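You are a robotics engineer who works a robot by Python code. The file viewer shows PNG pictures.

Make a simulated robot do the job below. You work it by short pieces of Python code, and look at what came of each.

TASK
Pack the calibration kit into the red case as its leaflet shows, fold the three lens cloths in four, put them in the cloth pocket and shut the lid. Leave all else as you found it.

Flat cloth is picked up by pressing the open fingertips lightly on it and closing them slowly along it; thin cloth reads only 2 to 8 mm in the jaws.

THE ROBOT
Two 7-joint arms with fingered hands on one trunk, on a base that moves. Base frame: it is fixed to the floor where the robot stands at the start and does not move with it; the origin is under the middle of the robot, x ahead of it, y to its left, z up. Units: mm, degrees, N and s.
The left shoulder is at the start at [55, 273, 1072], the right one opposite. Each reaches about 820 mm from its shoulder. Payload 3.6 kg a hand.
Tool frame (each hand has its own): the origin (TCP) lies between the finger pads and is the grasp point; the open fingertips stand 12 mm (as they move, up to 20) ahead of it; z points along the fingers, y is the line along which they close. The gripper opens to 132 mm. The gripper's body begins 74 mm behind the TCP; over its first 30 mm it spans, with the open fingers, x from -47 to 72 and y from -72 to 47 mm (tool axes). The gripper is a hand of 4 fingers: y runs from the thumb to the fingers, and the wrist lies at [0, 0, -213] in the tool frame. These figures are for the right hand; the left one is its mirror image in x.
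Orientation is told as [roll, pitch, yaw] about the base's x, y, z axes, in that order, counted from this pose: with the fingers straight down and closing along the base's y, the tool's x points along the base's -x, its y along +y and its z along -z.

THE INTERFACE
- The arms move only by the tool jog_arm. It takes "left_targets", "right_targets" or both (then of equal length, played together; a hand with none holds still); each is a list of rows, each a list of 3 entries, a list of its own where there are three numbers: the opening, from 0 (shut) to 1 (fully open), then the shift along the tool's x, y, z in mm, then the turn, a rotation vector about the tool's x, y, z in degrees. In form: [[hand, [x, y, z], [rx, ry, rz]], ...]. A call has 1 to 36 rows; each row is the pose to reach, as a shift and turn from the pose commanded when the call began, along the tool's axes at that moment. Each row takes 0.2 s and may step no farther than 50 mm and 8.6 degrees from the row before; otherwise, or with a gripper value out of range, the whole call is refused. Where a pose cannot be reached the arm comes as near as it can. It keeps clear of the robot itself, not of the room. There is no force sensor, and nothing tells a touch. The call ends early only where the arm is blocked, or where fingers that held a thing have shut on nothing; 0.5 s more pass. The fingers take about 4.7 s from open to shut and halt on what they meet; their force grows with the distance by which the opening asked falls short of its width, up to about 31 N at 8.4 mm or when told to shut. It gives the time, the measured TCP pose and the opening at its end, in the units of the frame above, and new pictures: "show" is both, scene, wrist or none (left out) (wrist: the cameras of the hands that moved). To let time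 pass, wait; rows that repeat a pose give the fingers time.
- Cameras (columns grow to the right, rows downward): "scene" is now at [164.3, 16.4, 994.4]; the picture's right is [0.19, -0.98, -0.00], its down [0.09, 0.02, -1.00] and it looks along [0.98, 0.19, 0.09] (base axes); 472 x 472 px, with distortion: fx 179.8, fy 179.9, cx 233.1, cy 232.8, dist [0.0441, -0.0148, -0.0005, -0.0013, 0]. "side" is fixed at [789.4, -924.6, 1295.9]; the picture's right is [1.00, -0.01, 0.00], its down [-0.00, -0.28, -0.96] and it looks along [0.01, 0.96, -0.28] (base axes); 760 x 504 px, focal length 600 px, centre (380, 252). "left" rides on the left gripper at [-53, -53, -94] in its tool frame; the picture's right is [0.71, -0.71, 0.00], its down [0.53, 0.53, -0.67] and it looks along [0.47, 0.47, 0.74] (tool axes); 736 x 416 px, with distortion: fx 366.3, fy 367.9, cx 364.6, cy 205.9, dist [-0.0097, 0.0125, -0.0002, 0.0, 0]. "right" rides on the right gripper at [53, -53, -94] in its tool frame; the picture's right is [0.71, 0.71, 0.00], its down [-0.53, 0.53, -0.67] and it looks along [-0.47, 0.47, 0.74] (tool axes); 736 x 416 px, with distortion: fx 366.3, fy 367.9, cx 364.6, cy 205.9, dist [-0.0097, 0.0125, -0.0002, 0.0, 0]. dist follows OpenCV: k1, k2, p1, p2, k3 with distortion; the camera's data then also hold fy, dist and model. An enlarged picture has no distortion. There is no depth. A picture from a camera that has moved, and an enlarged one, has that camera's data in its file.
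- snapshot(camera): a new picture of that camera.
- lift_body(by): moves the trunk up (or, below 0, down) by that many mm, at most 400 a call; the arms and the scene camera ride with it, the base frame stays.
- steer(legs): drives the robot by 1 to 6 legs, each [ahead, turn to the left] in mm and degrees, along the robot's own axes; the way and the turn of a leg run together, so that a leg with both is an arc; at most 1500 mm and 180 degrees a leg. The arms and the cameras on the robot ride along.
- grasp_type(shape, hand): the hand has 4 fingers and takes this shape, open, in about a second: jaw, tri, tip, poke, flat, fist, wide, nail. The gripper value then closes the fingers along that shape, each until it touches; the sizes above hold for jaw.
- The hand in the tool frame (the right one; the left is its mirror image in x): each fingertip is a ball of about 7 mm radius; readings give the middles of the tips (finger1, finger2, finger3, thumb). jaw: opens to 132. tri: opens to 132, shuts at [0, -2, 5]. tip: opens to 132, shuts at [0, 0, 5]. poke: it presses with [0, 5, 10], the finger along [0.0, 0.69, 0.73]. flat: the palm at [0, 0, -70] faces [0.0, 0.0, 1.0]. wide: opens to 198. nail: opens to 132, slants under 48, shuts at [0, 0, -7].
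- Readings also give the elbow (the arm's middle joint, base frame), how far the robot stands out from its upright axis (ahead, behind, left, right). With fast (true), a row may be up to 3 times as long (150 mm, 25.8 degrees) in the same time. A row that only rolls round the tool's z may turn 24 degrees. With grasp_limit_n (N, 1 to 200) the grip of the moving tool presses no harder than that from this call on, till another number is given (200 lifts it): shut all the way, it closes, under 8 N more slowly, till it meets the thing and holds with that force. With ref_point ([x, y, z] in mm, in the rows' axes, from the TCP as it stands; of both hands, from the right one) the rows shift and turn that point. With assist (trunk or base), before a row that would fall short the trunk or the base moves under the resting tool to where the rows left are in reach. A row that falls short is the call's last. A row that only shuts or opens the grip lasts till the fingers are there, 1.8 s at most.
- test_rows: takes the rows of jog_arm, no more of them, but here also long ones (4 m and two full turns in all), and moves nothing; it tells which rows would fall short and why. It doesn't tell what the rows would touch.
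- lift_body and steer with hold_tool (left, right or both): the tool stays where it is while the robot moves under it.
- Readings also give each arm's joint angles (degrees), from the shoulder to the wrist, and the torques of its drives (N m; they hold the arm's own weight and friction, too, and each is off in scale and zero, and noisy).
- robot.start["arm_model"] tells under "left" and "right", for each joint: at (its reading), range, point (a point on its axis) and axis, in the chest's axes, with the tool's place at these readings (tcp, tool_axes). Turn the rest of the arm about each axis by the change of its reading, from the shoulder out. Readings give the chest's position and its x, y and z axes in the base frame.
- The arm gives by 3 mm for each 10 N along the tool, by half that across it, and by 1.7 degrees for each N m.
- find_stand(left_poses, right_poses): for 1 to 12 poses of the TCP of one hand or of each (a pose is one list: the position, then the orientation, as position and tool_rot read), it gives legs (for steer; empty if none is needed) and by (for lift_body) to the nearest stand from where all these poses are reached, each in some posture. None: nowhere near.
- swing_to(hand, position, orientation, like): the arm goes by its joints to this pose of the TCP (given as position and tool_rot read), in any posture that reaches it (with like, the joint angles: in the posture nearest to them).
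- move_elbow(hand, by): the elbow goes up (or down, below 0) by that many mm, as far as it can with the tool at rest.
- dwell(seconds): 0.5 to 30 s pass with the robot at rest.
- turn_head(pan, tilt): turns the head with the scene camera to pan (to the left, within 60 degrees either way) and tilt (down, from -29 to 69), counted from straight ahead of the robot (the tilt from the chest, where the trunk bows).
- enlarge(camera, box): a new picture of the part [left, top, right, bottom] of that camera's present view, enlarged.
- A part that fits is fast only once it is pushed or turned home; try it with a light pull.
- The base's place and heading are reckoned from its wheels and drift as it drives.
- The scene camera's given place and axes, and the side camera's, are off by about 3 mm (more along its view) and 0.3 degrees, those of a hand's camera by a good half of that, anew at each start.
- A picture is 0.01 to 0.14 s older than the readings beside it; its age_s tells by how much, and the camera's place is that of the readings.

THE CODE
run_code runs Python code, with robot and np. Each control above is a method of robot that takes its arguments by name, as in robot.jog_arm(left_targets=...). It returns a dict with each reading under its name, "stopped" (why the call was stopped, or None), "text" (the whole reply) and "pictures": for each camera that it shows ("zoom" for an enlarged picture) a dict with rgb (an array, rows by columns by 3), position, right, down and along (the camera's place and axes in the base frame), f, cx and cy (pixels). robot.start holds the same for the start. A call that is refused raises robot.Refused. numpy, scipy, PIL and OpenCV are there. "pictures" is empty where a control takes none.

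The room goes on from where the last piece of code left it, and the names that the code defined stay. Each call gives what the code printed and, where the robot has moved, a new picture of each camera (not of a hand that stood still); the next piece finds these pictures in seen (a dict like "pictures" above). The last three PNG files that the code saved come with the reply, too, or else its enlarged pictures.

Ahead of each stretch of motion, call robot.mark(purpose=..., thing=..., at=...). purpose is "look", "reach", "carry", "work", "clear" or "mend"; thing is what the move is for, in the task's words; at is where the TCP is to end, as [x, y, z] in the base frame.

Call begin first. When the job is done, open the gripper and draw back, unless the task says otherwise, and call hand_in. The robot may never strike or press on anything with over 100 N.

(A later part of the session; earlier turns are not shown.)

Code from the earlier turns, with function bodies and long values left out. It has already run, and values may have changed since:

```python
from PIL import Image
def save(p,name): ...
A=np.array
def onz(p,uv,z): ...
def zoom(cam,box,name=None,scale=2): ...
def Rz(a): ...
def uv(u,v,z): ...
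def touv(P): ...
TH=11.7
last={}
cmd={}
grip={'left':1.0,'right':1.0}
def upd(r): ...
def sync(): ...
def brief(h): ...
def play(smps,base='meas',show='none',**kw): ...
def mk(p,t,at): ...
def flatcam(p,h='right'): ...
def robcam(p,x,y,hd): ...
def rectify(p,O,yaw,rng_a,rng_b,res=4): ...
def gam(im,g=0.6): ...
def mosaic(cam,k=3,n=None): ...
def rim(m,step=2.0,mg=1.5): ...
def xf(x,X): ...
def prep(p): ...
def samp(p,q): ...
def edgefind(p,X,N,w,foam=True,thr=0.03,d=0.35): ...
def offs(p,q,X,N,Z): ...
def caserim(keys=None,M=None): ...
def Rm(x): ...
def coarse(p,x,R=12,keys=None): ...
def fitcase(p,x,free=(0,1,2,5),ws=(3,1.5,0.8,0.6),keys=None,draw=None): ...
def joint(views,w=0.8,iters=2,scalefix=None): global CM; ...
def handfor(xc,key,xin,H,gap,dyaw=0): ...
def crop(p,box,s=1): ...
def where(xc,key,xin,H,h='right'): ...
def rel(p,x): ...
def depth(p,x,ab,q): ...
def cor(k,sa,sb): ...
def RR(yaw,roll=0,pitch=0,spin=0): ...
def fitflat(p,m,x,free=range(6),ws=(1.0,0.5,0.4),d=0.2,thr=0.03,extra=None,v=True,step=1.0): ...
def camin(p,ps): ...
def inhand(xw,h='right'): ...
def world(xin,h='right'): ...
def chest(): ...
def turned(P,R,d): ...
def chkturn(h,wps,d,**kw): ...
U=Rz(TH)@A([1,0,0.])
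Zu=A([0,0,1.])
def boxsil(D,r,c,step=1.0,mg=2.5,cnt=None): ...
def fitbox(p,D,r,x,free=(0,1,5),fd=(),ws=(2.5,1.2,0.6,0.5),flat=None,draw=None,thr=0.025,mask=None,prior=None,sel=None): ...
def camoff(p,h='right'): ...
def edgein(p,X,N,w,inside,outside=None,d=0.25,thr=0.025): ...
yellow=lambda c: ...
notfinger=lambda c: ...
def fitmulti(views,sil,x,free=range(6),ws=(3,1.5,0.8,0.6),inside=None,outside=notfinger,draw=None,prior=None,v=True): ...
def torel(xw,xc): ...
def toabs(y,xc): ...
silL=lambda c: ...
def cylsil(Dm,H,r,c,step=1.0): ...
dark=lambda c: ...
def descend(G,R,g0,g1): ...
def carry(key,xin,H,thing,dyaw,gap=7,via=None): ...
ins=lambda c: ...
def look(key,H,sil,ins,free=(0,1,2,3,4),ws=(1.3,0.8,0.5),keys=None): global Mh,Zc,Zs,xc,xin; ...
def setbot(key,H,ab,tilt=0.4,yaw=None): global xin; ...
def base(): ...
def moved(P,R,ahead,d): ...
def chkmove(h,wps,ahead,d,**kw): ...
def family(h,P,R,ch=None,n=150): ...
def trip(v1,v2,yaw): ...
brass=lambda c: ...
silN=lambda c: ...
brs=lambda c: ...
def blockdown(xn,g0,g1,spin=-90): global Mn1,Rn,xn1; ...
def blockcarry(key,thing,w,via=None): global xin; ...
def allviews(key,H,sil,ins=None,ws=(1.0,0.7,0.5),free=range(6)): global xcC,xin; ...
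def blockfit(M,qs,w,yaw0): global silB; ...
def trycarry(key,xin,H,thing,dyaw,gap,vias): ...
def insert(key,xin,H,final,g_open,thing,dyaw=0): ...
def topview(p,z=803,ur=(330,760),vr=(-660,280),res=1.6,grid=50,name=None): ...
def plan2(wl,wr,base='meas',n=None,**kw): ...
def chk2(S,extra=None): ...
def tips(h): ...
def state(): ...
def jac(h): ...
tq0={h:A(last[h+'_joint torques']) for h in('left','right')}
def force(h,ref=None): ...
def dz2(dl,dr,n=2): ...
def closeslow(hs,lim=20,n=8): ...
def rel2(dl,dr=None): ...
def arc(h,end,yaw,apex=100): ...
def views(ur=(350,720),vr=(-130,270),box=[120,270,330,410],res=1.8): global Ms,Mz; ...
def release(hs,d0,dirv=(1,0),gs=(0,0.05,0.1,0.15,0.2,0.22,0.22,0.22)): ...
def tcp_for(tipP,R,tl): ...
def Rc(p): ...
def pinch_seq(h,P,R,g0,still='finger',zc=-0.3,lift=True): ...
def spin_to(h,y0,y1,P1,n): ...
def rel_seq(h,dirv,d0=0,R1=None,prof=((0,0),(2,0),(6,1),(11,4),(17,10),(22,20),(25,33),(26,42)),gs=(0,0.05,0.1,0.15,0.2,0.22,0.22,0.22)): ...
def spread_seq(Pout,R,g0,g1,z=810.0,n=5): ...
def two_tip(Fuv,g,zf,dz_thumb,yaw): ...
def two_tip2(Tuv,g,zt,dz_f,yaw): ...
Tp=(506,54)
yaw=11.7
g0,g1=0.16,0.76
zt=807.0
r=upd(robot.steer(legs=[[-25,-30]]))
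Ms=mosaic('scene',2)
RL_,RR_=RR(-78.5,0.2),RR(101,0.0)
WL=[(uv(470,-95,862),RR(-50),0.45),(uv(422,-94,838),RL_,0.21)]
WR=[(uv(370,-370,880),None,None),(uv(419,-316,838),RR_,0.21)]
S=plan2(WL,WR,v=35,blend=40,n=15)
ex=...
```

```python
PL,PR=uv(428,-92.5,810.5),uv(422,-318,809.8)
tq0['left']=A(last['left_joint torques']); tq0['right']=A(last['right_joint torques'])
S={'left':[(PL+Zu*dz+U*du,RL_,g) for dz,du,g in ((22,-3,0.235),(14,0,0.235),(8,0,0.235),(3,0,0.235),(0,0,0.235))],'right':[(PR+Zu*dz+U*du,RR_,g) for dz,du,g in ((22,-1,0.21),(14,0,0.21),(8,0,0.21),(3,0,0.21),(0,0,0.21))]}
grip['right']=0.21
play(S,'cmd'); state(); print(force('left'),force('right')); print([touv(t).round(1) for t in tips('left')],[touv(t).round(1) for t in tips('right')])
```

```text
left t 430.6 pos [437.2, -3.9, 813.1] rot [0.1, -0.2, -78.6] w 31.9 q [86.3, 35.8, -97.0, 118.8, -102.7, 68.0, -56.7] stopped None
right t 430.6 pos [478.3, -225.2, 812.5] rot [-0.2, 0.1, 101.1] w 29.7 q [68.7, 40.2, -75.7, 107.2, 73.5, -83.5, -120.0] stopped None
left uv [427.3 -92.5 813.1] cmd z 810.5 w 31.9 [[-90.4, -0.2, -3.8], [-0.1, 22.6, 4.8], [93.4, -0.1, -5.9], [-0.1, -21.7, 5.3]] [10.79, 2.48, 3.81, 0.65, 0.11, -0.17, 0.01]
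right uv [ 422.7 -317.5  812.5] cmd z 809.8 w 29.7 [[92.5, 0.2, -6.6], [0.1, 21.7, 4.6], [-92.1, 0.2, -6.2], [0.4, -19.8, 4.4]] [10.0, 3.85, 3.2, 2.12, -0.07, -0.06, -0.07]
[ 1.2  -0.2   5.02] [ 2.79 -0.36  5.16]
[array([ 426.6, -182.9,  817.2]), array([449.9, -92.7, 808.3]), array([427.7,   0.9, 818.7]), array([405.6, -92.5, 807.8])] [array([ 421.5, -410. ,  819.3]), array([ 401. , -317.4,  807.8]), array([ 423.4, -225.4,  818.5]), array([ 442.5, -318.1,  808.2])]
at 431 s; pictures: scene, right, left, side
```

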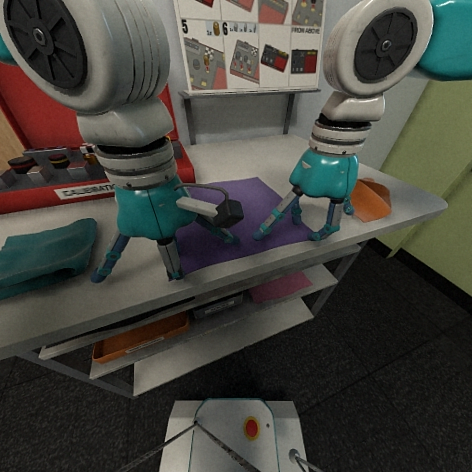

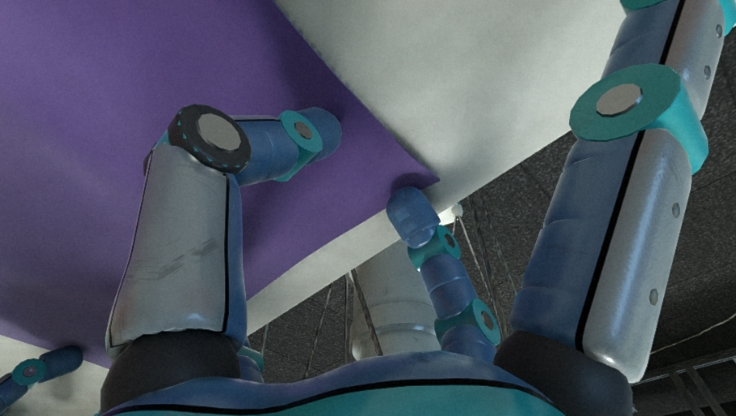

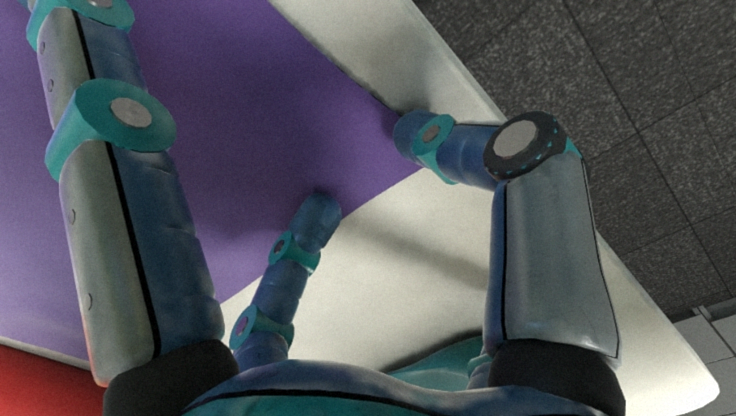

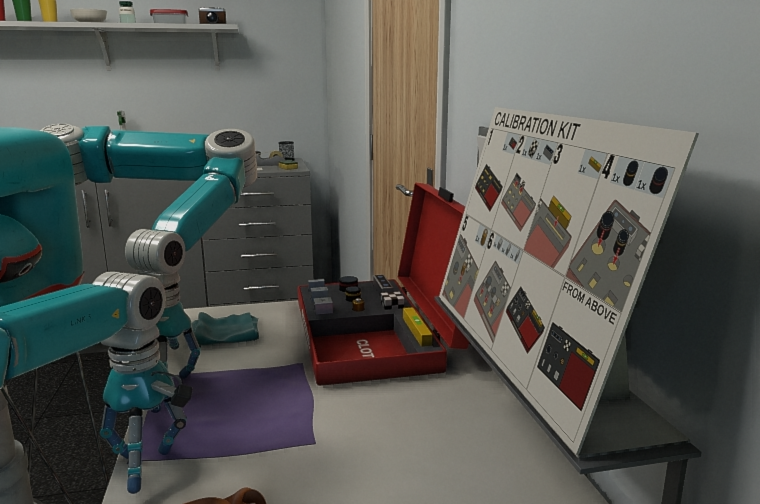

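```python
state()
```

```text
left uv [427.3 -92.5 813.1] cmd z 810.5 w 31.9 [[-90.4, -0.2, -3.8], [-0.1, 22.6, 4.8], [93.4, -0.1, -5.9], [-0.1, -21.7, 5.3]] [10.79, 2.48, 3.81, 0.65, 0.11, -0.17, 0.01]
right uv [ 422.7 -317.5  812.5] cmd z 809.8 w 29.7 [[92.5, 0.2, -6.6], [0.1, 21.7, 4.6], [-92.1, 0.2, -6.2], [0.4, -19.8, 4.4]] [10.0, 3.85, 3.2, 2.12, -0.07, -0.06, -0.07]
at 431 s; pictures: none, as the robot has not moved
```

```python
mk('reach','purple lens cloth',cmd['right'][0])
closeslow(['left','right'])
mk('work','purple lens cloth',cmd['right'][0]+[0,0,85])
a=rel2([0,0,25]); b=rel2([-18,0,85])
S=plan2([(a[0],None,0),(b[0],None,0)],[(a[1],None,0),(b[1],None,0)],base='cmd',v=22)
play(S,'cmd'); state()
views(ur=(330,720),vr=(-420,0),box=[220,270,480,420])
```

```text
left t 433.5 pos [437.2, -3.7, 810.9] rot [0.0, -0.1, -78.5] w 13.7 q [86.2, 35.7, -97.1, 118.7, -102.8, 67.9, -56.7] stopped None
right t 433.5 pos [477.7, -225.5, 810.4] rot [0.1, 0.0, 101.1] w 12.0 q [68.5, 40.2, -75.8, 107.2, 73.6, -83.4, -120.1] stopped None
left uv [427.4 -92.3 810.9] cmd z 810.5 w 13.7 [[-81.6, -0.4, 1.8], [-0.3, 6.0, 0.9], [80.0, -0.1, 1.2], [0.8, -7.5, 1.6]] [12.64, 3.64, 5.18, 0.63, 0.03, -0.02, 0.0]
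right uv [ 422.  -317.7  810.4] cmd z 809.8 w 12.0 [[74.9, -0.5, 3.3], [-0.4, 6.6, 2.0], [-77.0, -0.4, 4.4], [0.4, -6.9, 1.4]] [11.22, 4.83, 5.03, 1.17, -0.09, -0.24, -0.06]
left t 435.3 pos [419.9, -7.5, 895.7] rot [0.0, -0.1, -78.6] w 13.7 q [94.3, 39.3, -89.1, 125.8, -91.6, 73.5, -54.3] stopped None
right t 435.3 pos [459.8, -229.8, 894.7] rot [0.1, 0.0, 101.0] w 12.0 q [74.8, 45.4, -69.5, 116.0, 83.1, -90.3, -115.8] stopped None
left uv [409.7 -92.5 895.7] cmd z 895.5 w 13.7 [[-84.5, -0.4, 0.1], [-0.3, 6.0, 0.9], [75.0, 0.3, 4.3], [0.8, -7.5, 1.6]] [11.94, 3.36, 5.32, -0.37, 0.03, -0.05, -0.04]
right uv [ 403.6 -318.3  894.7] cmd z 894.8 w 12.0 [[74.9, -0.5, 3.3], [-0.4, 6.6, 2.0], [-74.4, 0.0, 3.9], [0.4, -6.9, 1.4]] [12.28, 3.86, 5.35, 0.98, -0.1, -0.16, -0.16]
at 436 s; pictures: scene, right, left, side, b.png, a.png
```

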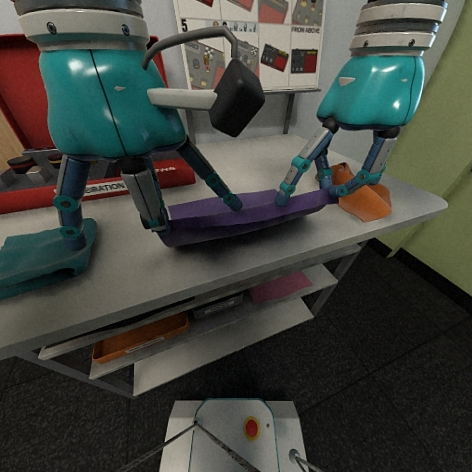

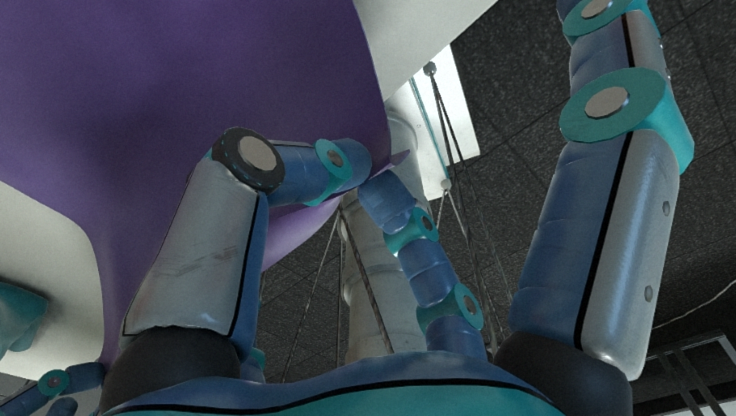

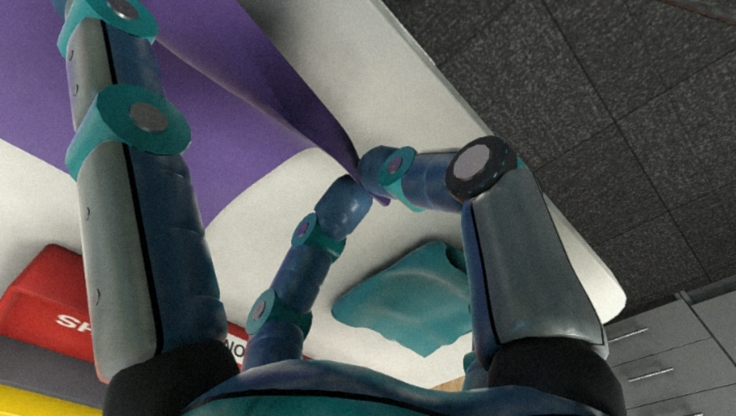

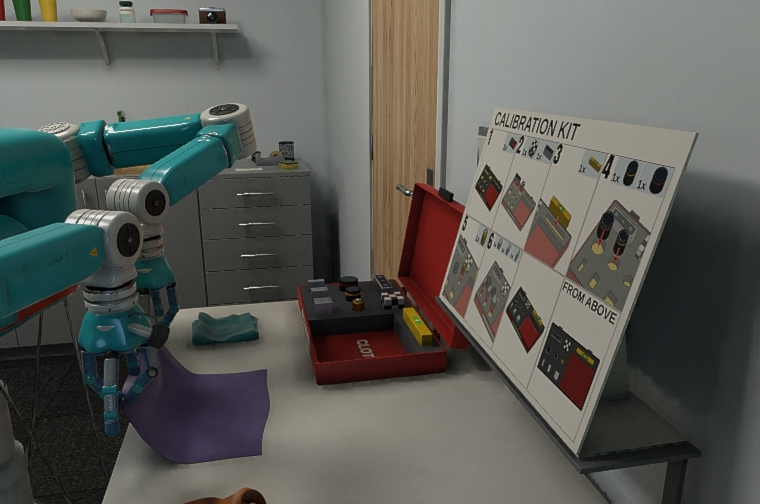

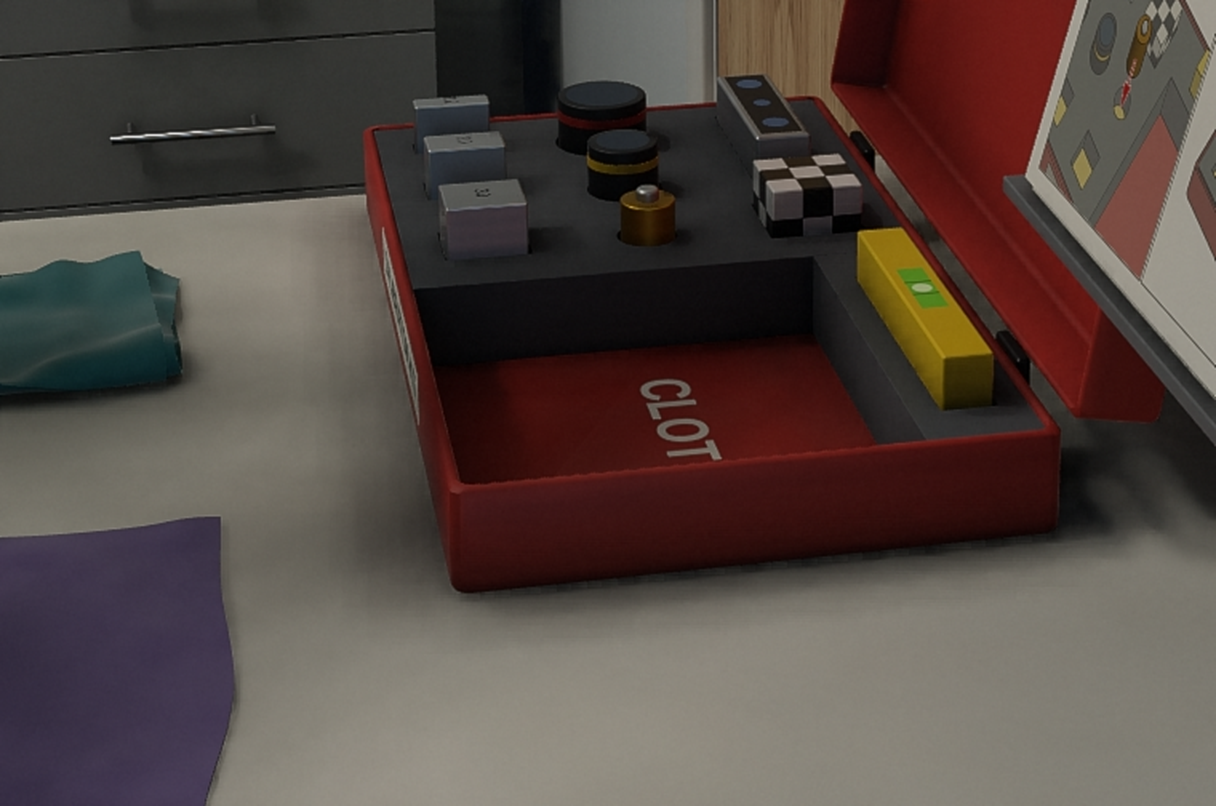

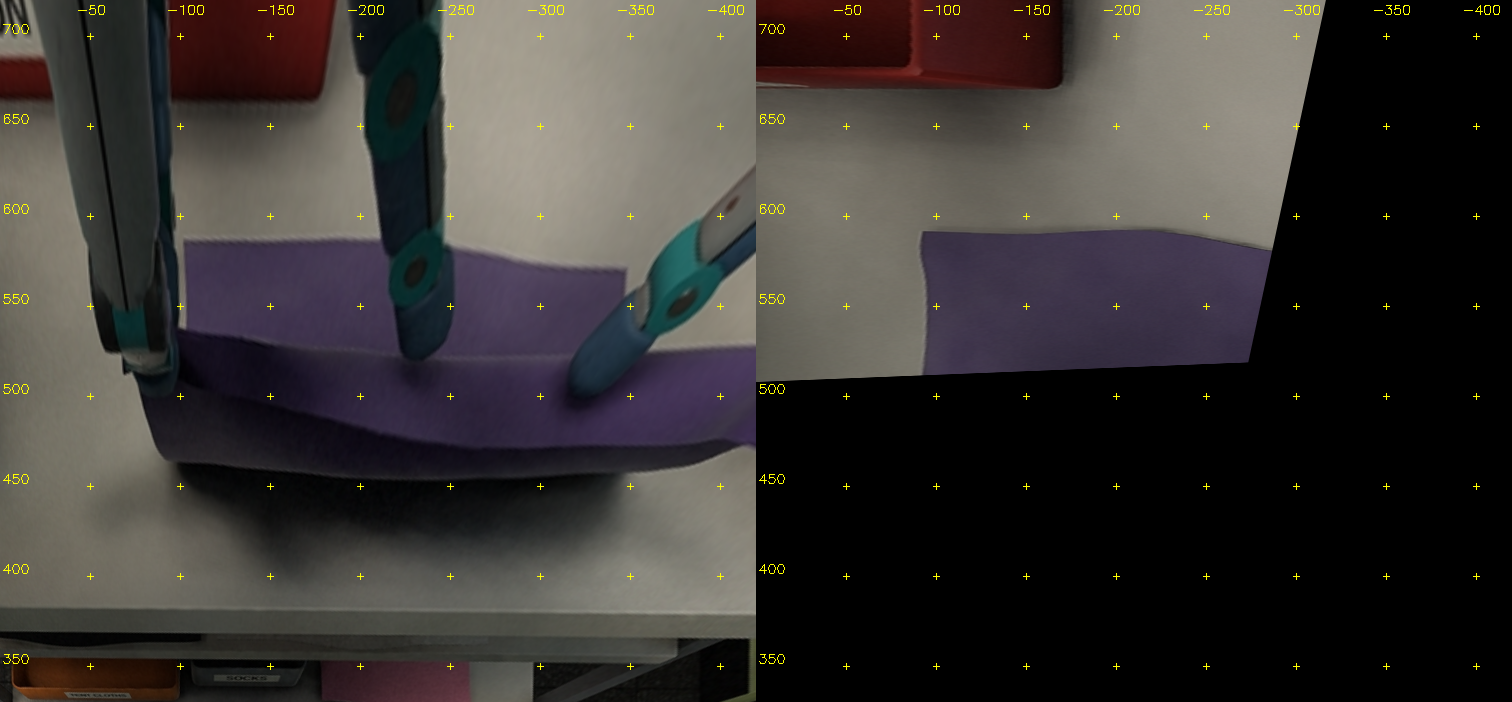

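```python
z1=zoom('scene',[140,160,360,270],'a.png',1.5); z2=zoom('side',[90,320,290,480],'b.png',1.3)
```

```text
at 440 s; pictures: a.png, b.png
```

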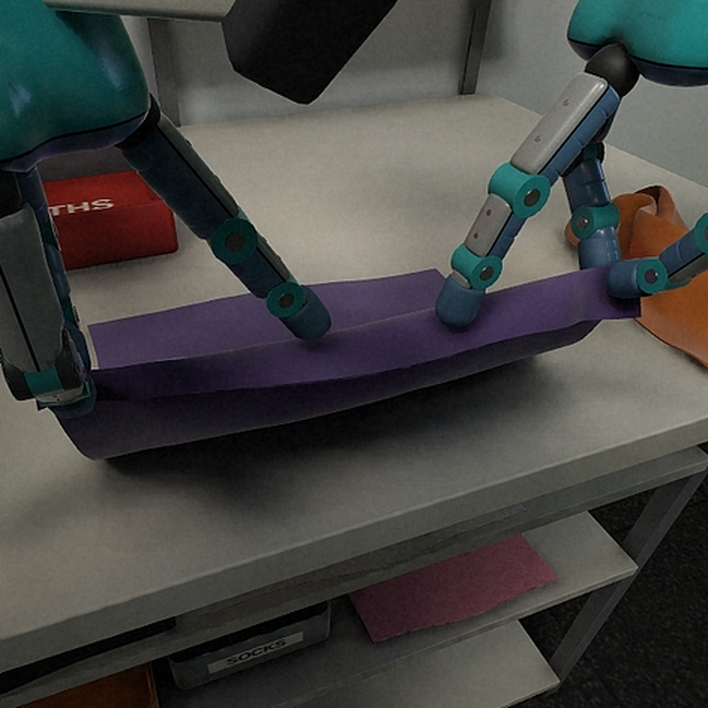

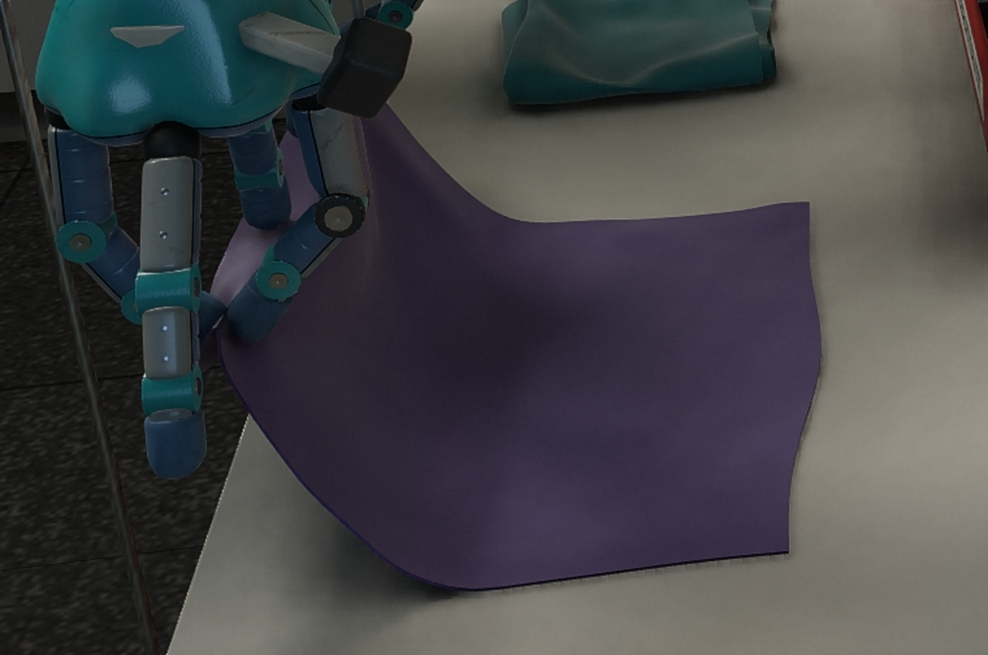

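```python
wl=arc('left',(560,-109,822),-80.5); wr=arc('right',(543,-335,822),99)
S=plan2(wl,wr,base='cmd',v=22); print(len(S['left'])); 
if chk2(S):
    mk('work','purple lens cloth',wr[-1][0])
    play(S,'cmd'); state()
    views(ur=(330,720),vr=(-420,0),box=[100,340,330,500])
```

```text
11
['every row is in reach']
left t 445.7 pos [569.9, 6.8, 822.1] rot [-0.1, -0.2, -80.4] w 13.7 q [85.6, 38.9, -93.2, 95.2, -91.4, 68.3, -87.6] stopped None
right t 445.7 pos [599.7, -218.1, 822.3] rot [0.1, 0.1, 99.2] w 11.8 q [75.5, 27.8, -73.5, 73.1, 79.2, -82.9, -139.1] stopped None
left uv [ 559.4 -108.9  822.1] cmd z 822.0 w 13.7 [[-84.5, -0.4, 0.1], [-0.3, 6.0, 0.9], [75.0, 0.3, 4.3], [0.8, -7.5, 1.6]] [15.02, 4.8, 5.85, 0.08, -0.06, -0.04, 0.07]
right uv [ 543.  -335.2  822.3] cmd z 822.0 w 11.8 [[74.9, -0.5, 3.3], [-0.4, 6.6, 2.0], [-74.4, 0.0, 3.9], [0.4, -6.9, 1.4]] [14.97, 4.91, 5.21, 1.61, -0.14, -0.09, -0.07]
at 447 s; pictures: scene, right, left, side, b.png, a.png
```

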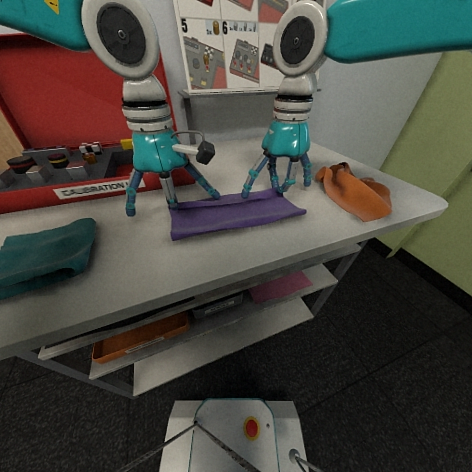

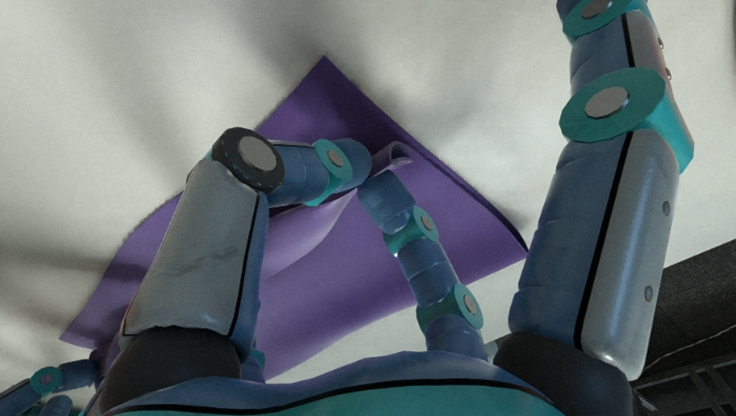

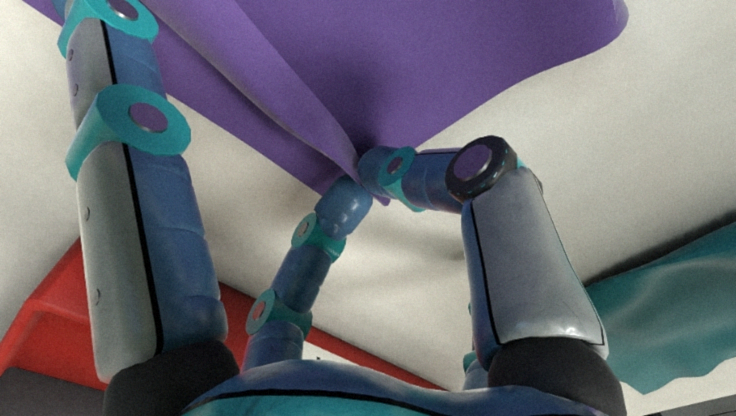

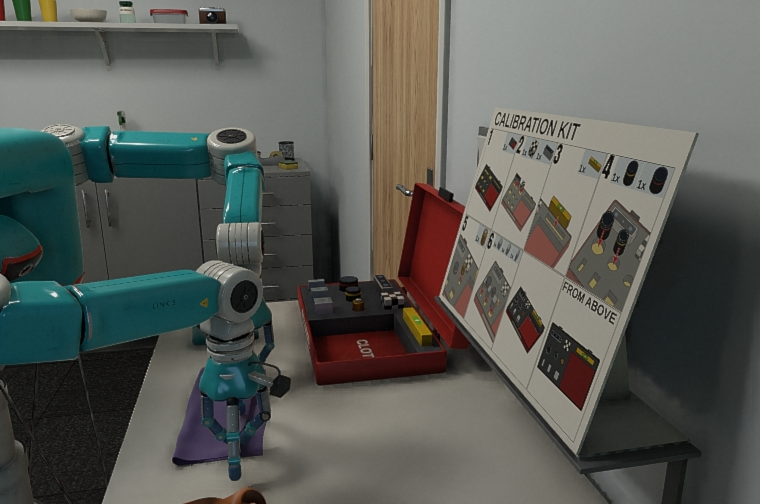

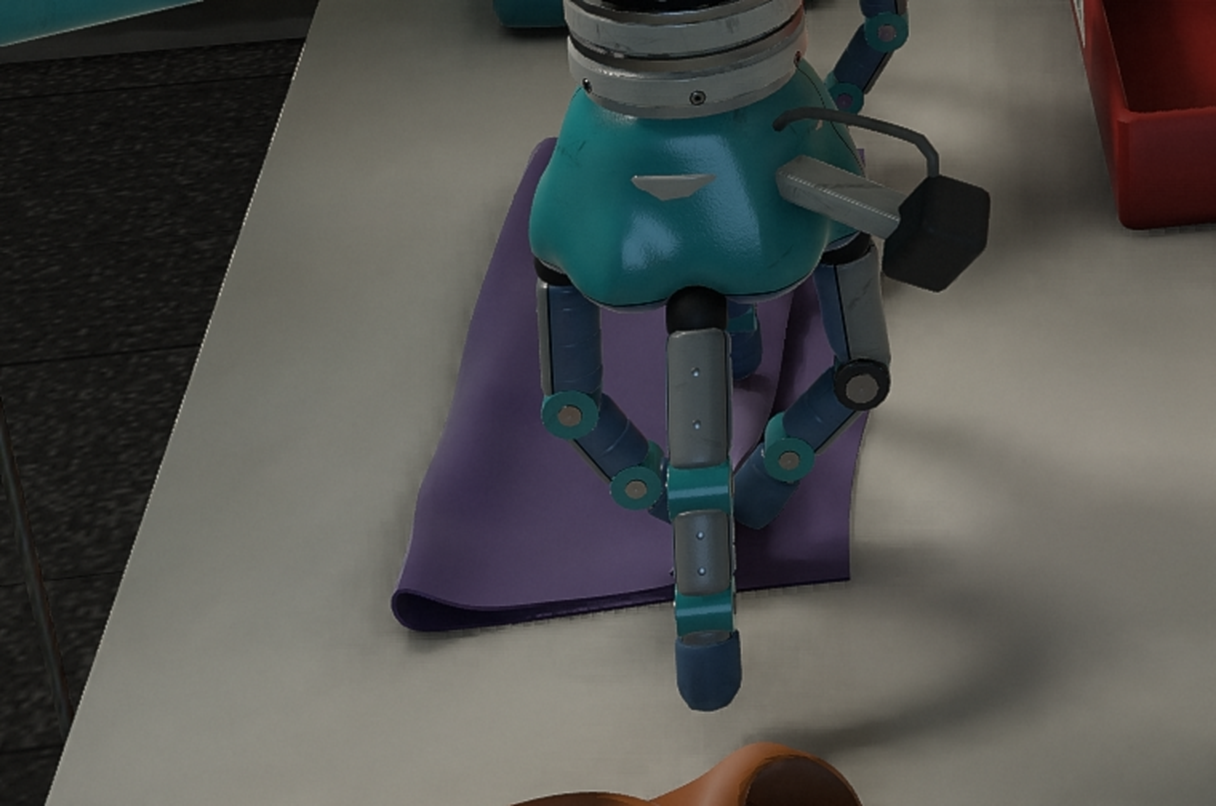

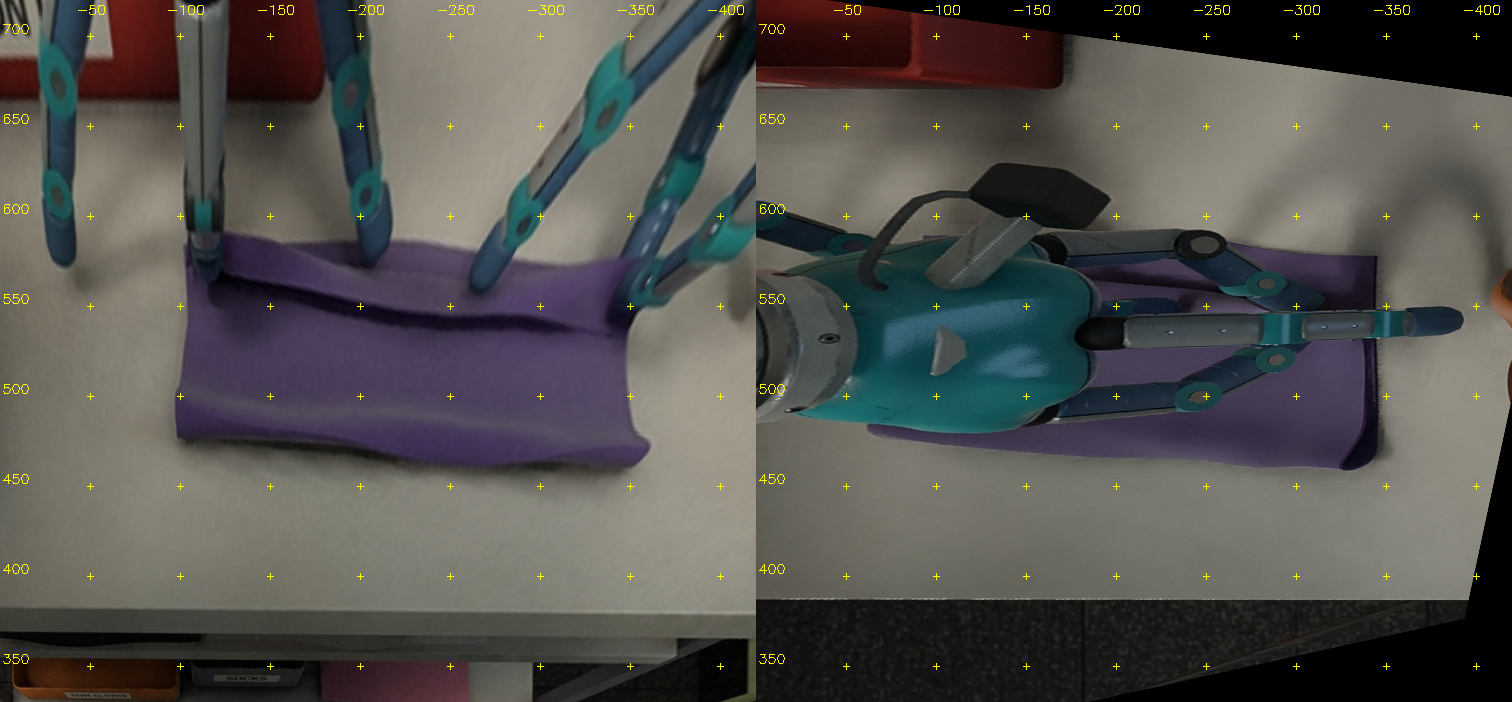

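```python
mk('clear','purple lens cloth',cmd['right'][0]+Rz(TH)@A([25,0,42.]))
release(['left','right'],{'left':-4,'right':-1},(1,0)); state()
views(ur=(330,720),vr=(-420,0),box=[100,340,330,500])
```

```text
left t 448.8 pos [592.2, 11.1, 864.1] rot [-0.1, -0.2, -80.4] w 29.7 q [88.7, 41.1, -90.4, 92.9, -86.7, 72.2, -92.4] stopped None
right t 448.8 pos [623.5, -213.2, 864.3] rot [0.1, 0.0, 99.1] w 29.1 q [80.0, 25.7, -71.0, 66.8, 81.8, -86.6, -142.8] stopped None
left uv [ 582.1 -109.2  864.1] cmd z 864.0 w 29.7 [[-93.6, 0.7, -6.5], [0.0, 22.2, 5.1], [95.7, -0.4, -9.0], [-0.3, -21.0, 4.9]] [14.71, 4.35, 5.83, -0.81, 0.02, -0.02, 0.05]
right uv [ 567.3 -335.2  864.3] cmd z 864.0 w 29.1 [[95.8, 0.4, -10.0], [-0.4, 21.5, 5.8], [-90.1, -0.1, -4.2], [-0.1, -21.3, 5.2]] [15.54, 5.26, 5.18, 1.11, -0.09, -0.21, -0.07]
at 449 s; pictures: scene, right, left, side, b.png, a.png
```

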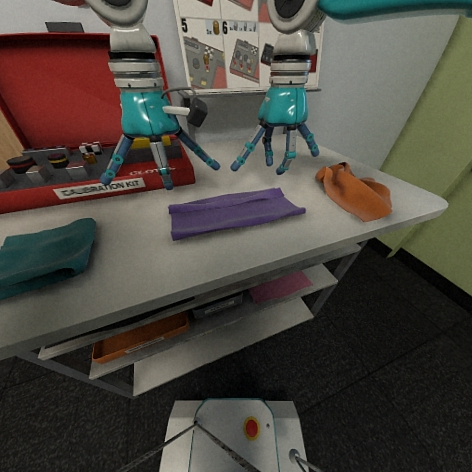

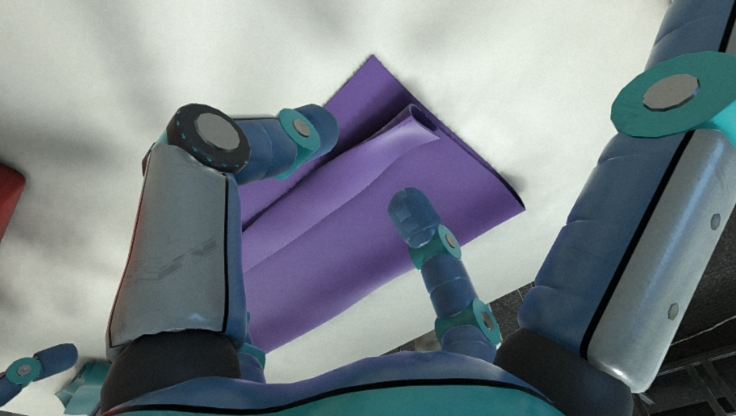

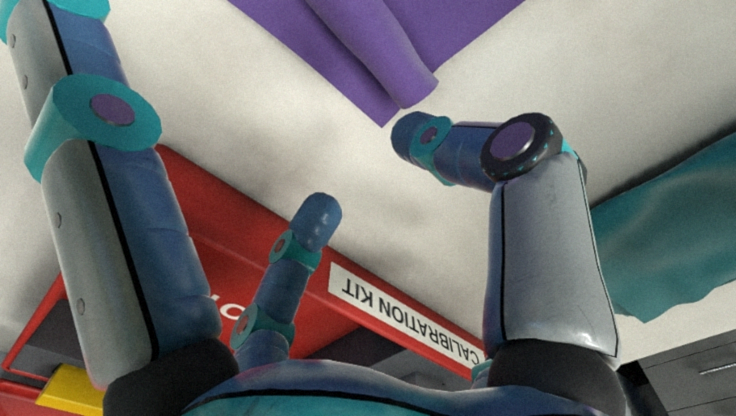

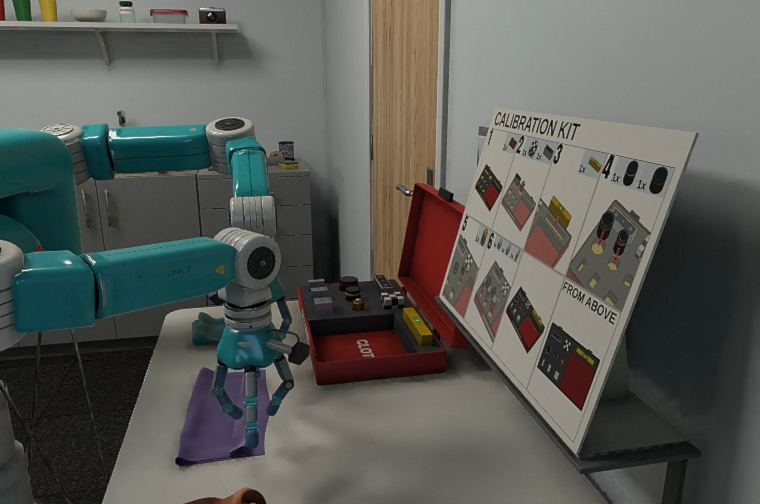

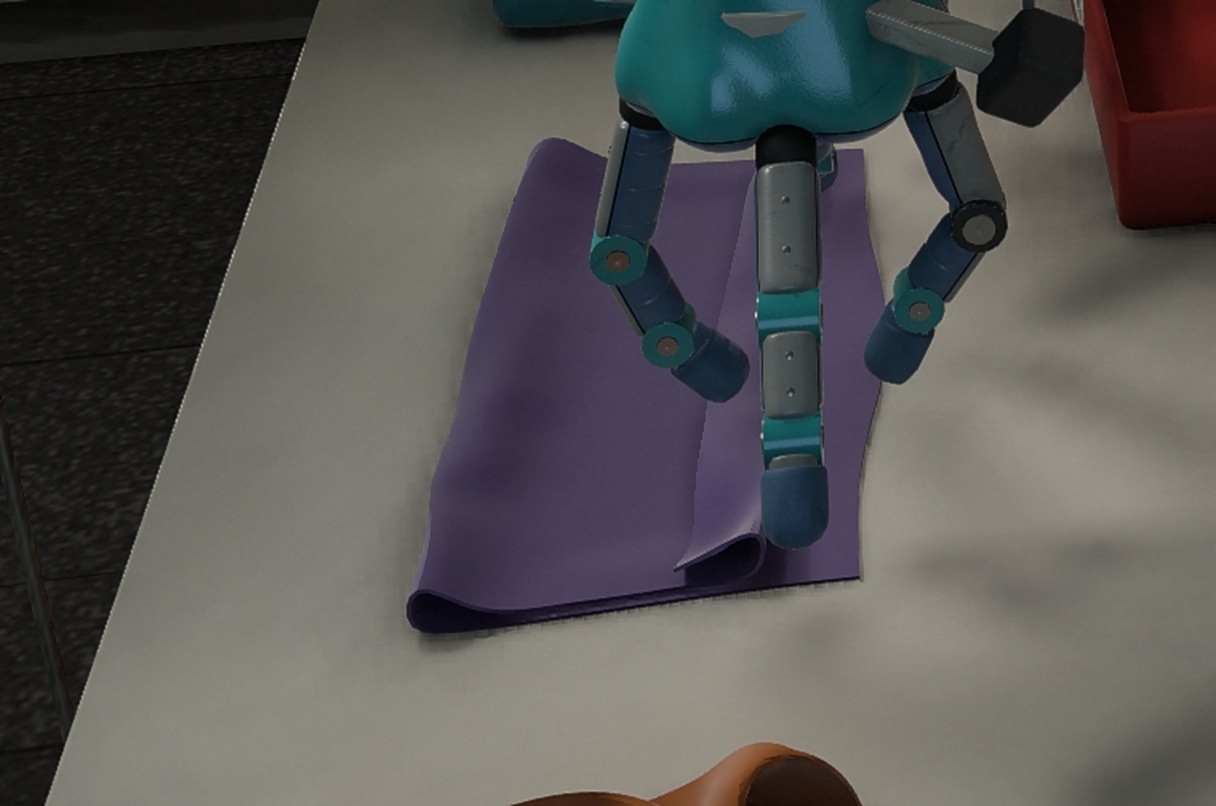

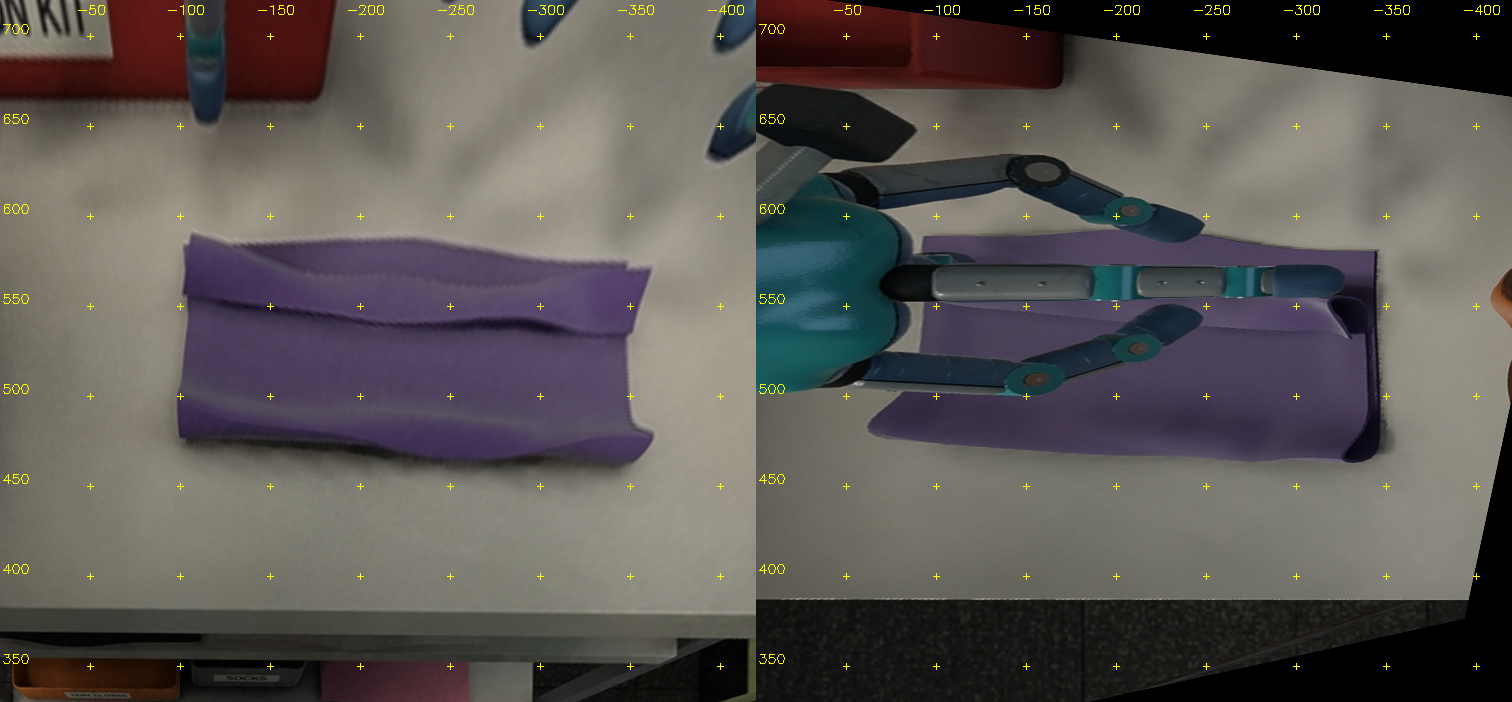

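```python
yl,yr=-80.5,99
def fl_(g,dz=0): return two_tip2((497,-112),g,807+dz,3,yl)
def fr_(g,dz=0): return two_tip((482,-333),g,806.5+dz,3,yr)
print(touv(fl_(0.17)[0]),touv(fl_(0.7)[0]),touv(fr_(0.17)[0]),touv(fr_(0.7)[0]))
for f in (fl_,fr_):
    P,R,g=f(0.7); print([touv(P+R@A([0,s*(7+66*g),5])).round(1) for s in (1,-1)])
S=plan2([fl_(0.17,32),fl_(0.17,12)],[fr_(0.17,32),fr_(0.17,12)],base='cmd',v=25,blend=20)
for h,f in (('left',fl_),('right',fr_)):
    S[h]+=[f(0.17,5),f(0.17,1),f(0.17)]+[f(g) for g in np.linspace(0.17,0.72,15)[1:]]+[f(0.72),f(0.72,5),f(0.72,18),f(0.72,36),f(0.72,48)]
print(len(S['left']))
if chk2(S):
    mk('work','purple lens cloth',S['right'][-1][0])
    play(S,'cmd'); state()
    views(ur=(330,720),vr=(-420,0),box=[100,340,330,500])
```

```text
[ 514.73 -112.68  813.48] [ 550.   -114.04  813.5 ] [ 499.73 -333.84  812.98] [ 534.98 -335.5   813.  ]
[array([ 603.3, -116.1,  810. ]), array([ 497., -112.,  807.])]
[array([ 482. , -333. ,  806.5]), array([ 588.2, -338. ,  809.5])]
28
['every row is in reach']
left t 455.0 pos [562.5, 0.4, 861.7] rot [1.7, 0.0, -80.5] w 97.2 q [90.1, 40.3, -91.9, 99.6, -89.9, 71.2, -84.1] stopped None
right t 455.0 pos [593.0, -219.3, 860.7] rot [-1.6, 0.1, 98.9] w 96.6 q [77.6, 31.7, -71.5, 80.3, 80.2, -85.4, -135.3] stopped None
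left uv [ 550.9 -113.7  861.7] cmd z 861.5 w 97.2 [[-95.6, -0.2, -9.3], [0.7, 54.5, 6.5], [94.8, 0.1, -7.8], [0.7, -55.4, 4.2]] [13.94, 3.54, 5.74, -0.86, 0.03, -0.02, -0.02]
right uv [ 536.2 -335.   860.7] cmd z 861.0 w 96.6 [[93.8, -0.2, -7.4], [-0.9, 54.8, 4.8], [-97.1, 0.2, -9.5], [0.2, -54.9, 5.0]] [14.31, 5.0, 5.48, 0.88, -0.1, -0.12, -0.11]
at 455 s; pictures: scene, right, left, side, b.png, a.png
```

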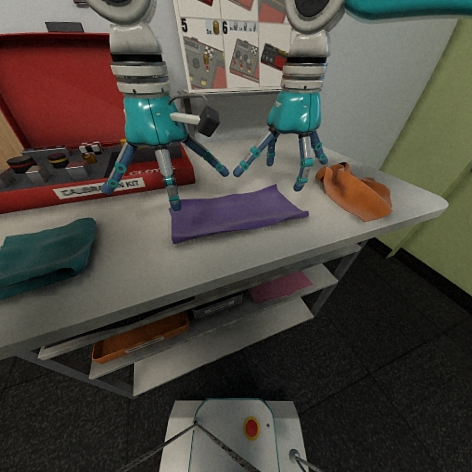

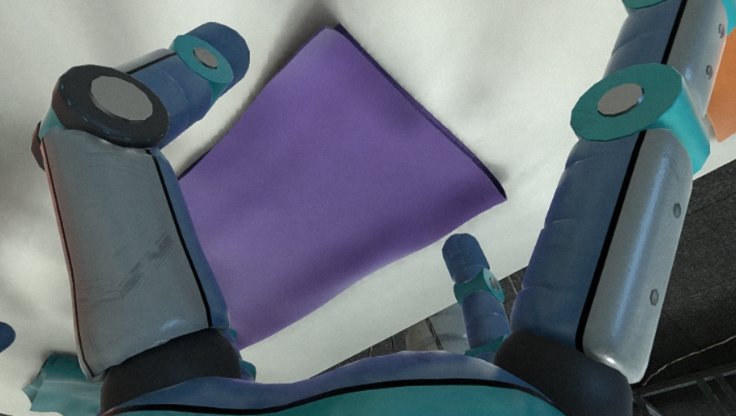

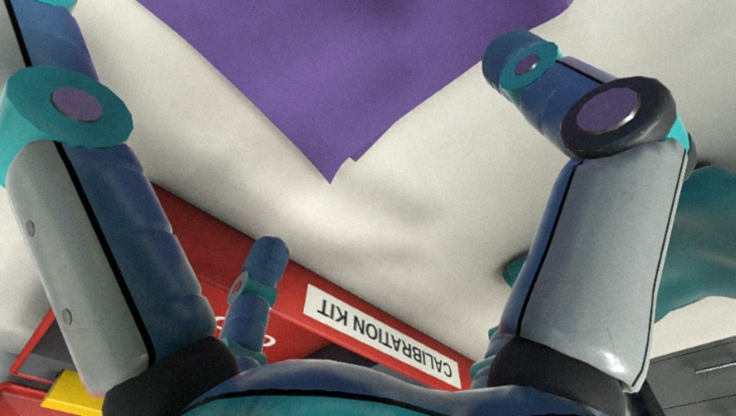

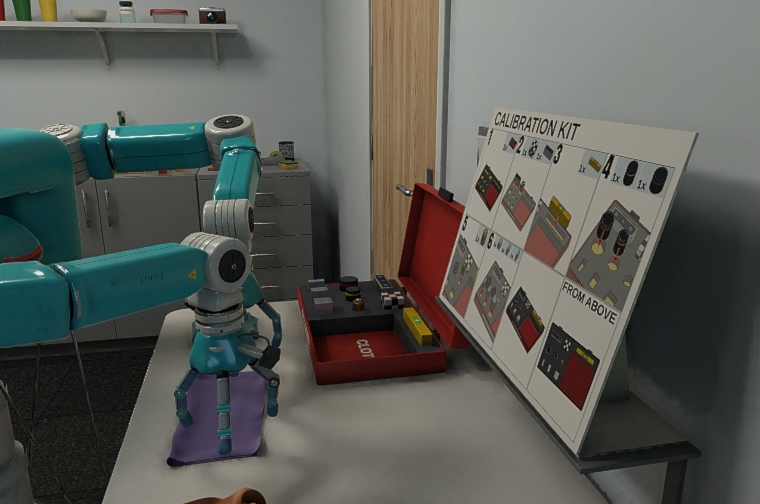

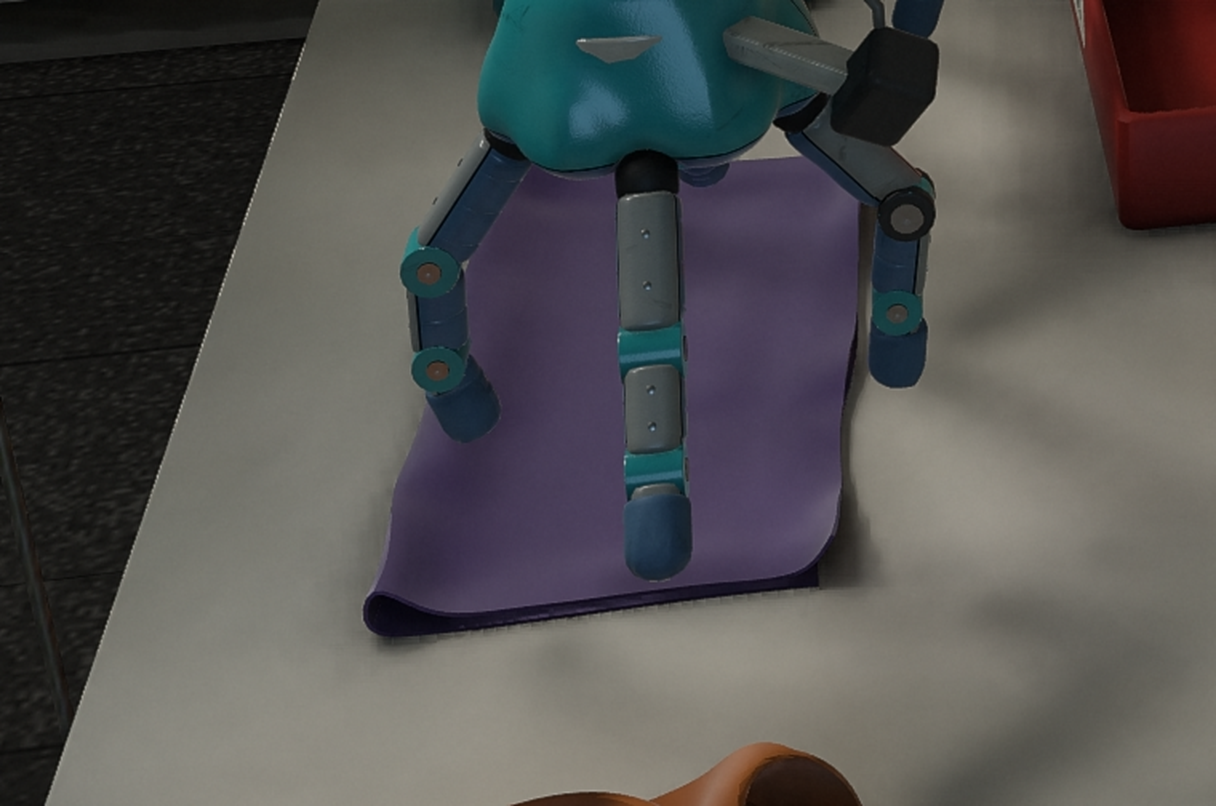

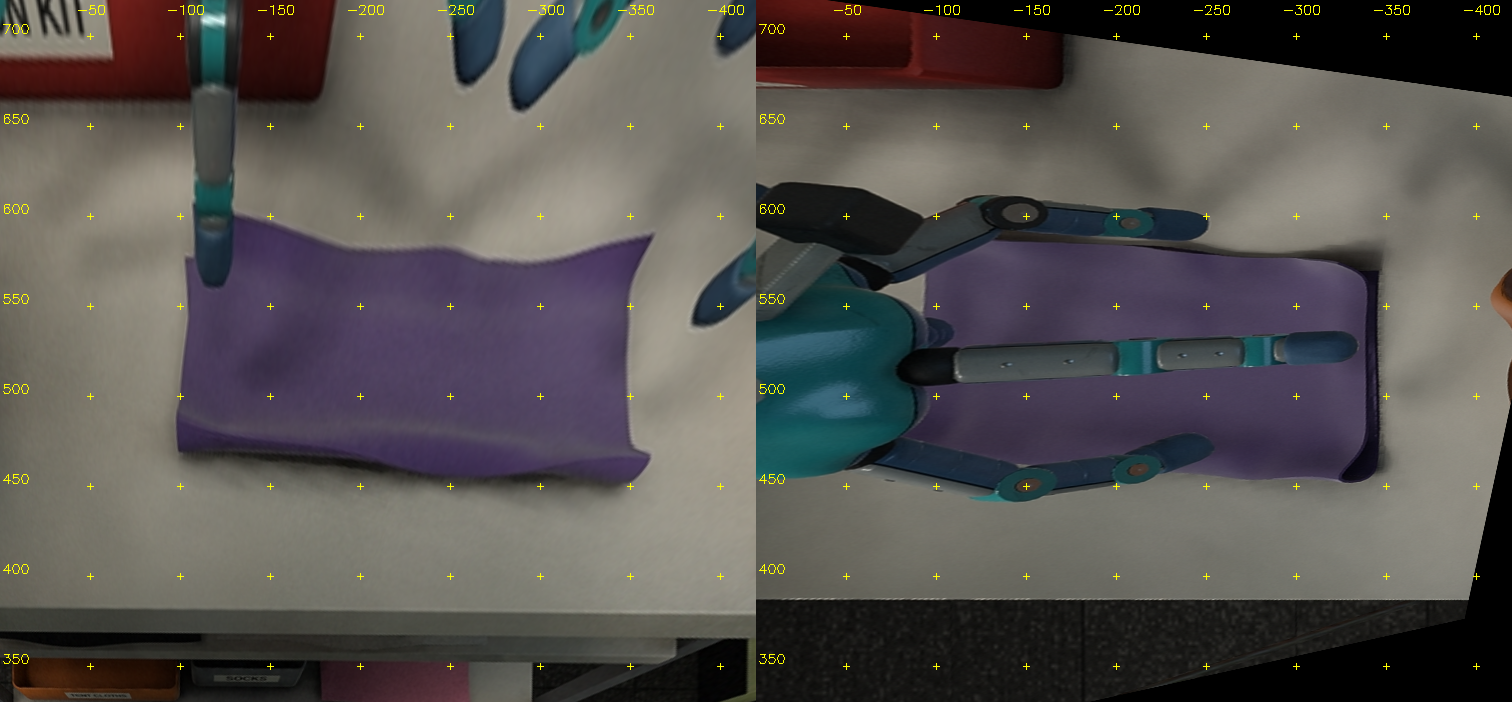

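```python
p=seen['right']
for px,z in (((339,23),802),((420,107),802),((413,109),805),((505,195),808),((507,201),815),((330,27),815)):
    print(px,touv(onz(p,px,z)).round(1))
p=seen['left']
for px,z in (((356,161),802),((331,183),805),((350,157),805),((500,52),803),((572,2),803)):
    print(px,touv(onz(p,px,z)).round(1))
im=np.hstack([topview(seen['right'],z=803,ur=(420,640),vr=(-380,-220),res=3,grid=20),topview(seen['left'],z=803,ur=(420,640),vr=(-220,-60),res=3,grid=20)]); Image.fromarray(im).save('a.png')
print(tips('right'))
```

```text
(339, 23) [ 567.3 -351.5  802. ]
(420, 107) [ 518.  -349.2  802. ]
(413, 109) [ 520.9 -347.3  805. ]
(505, 195) [ 452.1 -347.8  808. ]
(507, 201) [ 454.3 -348.3  815. ]
(330, 27) [ 570.3 -351.4  815. ]
(356, 161) [580.4 -95.3 802. ]
(331, 183) [598.4 -96.8 805. ]
(350, 157) [ 578.9 -100.5  805. ]
(500, 52) [499.5 -89.6 803. ]
(572, 2) [471.3 -85.9 803. ]
[[ 607.5  -311.96  868.27]
 [ 538.88 -226.88  854.37]
 [ 577.52 -123.42  870.02]
 [ 647.39 -210.99  857.24]]
at 455 s; pictures: a.png
```

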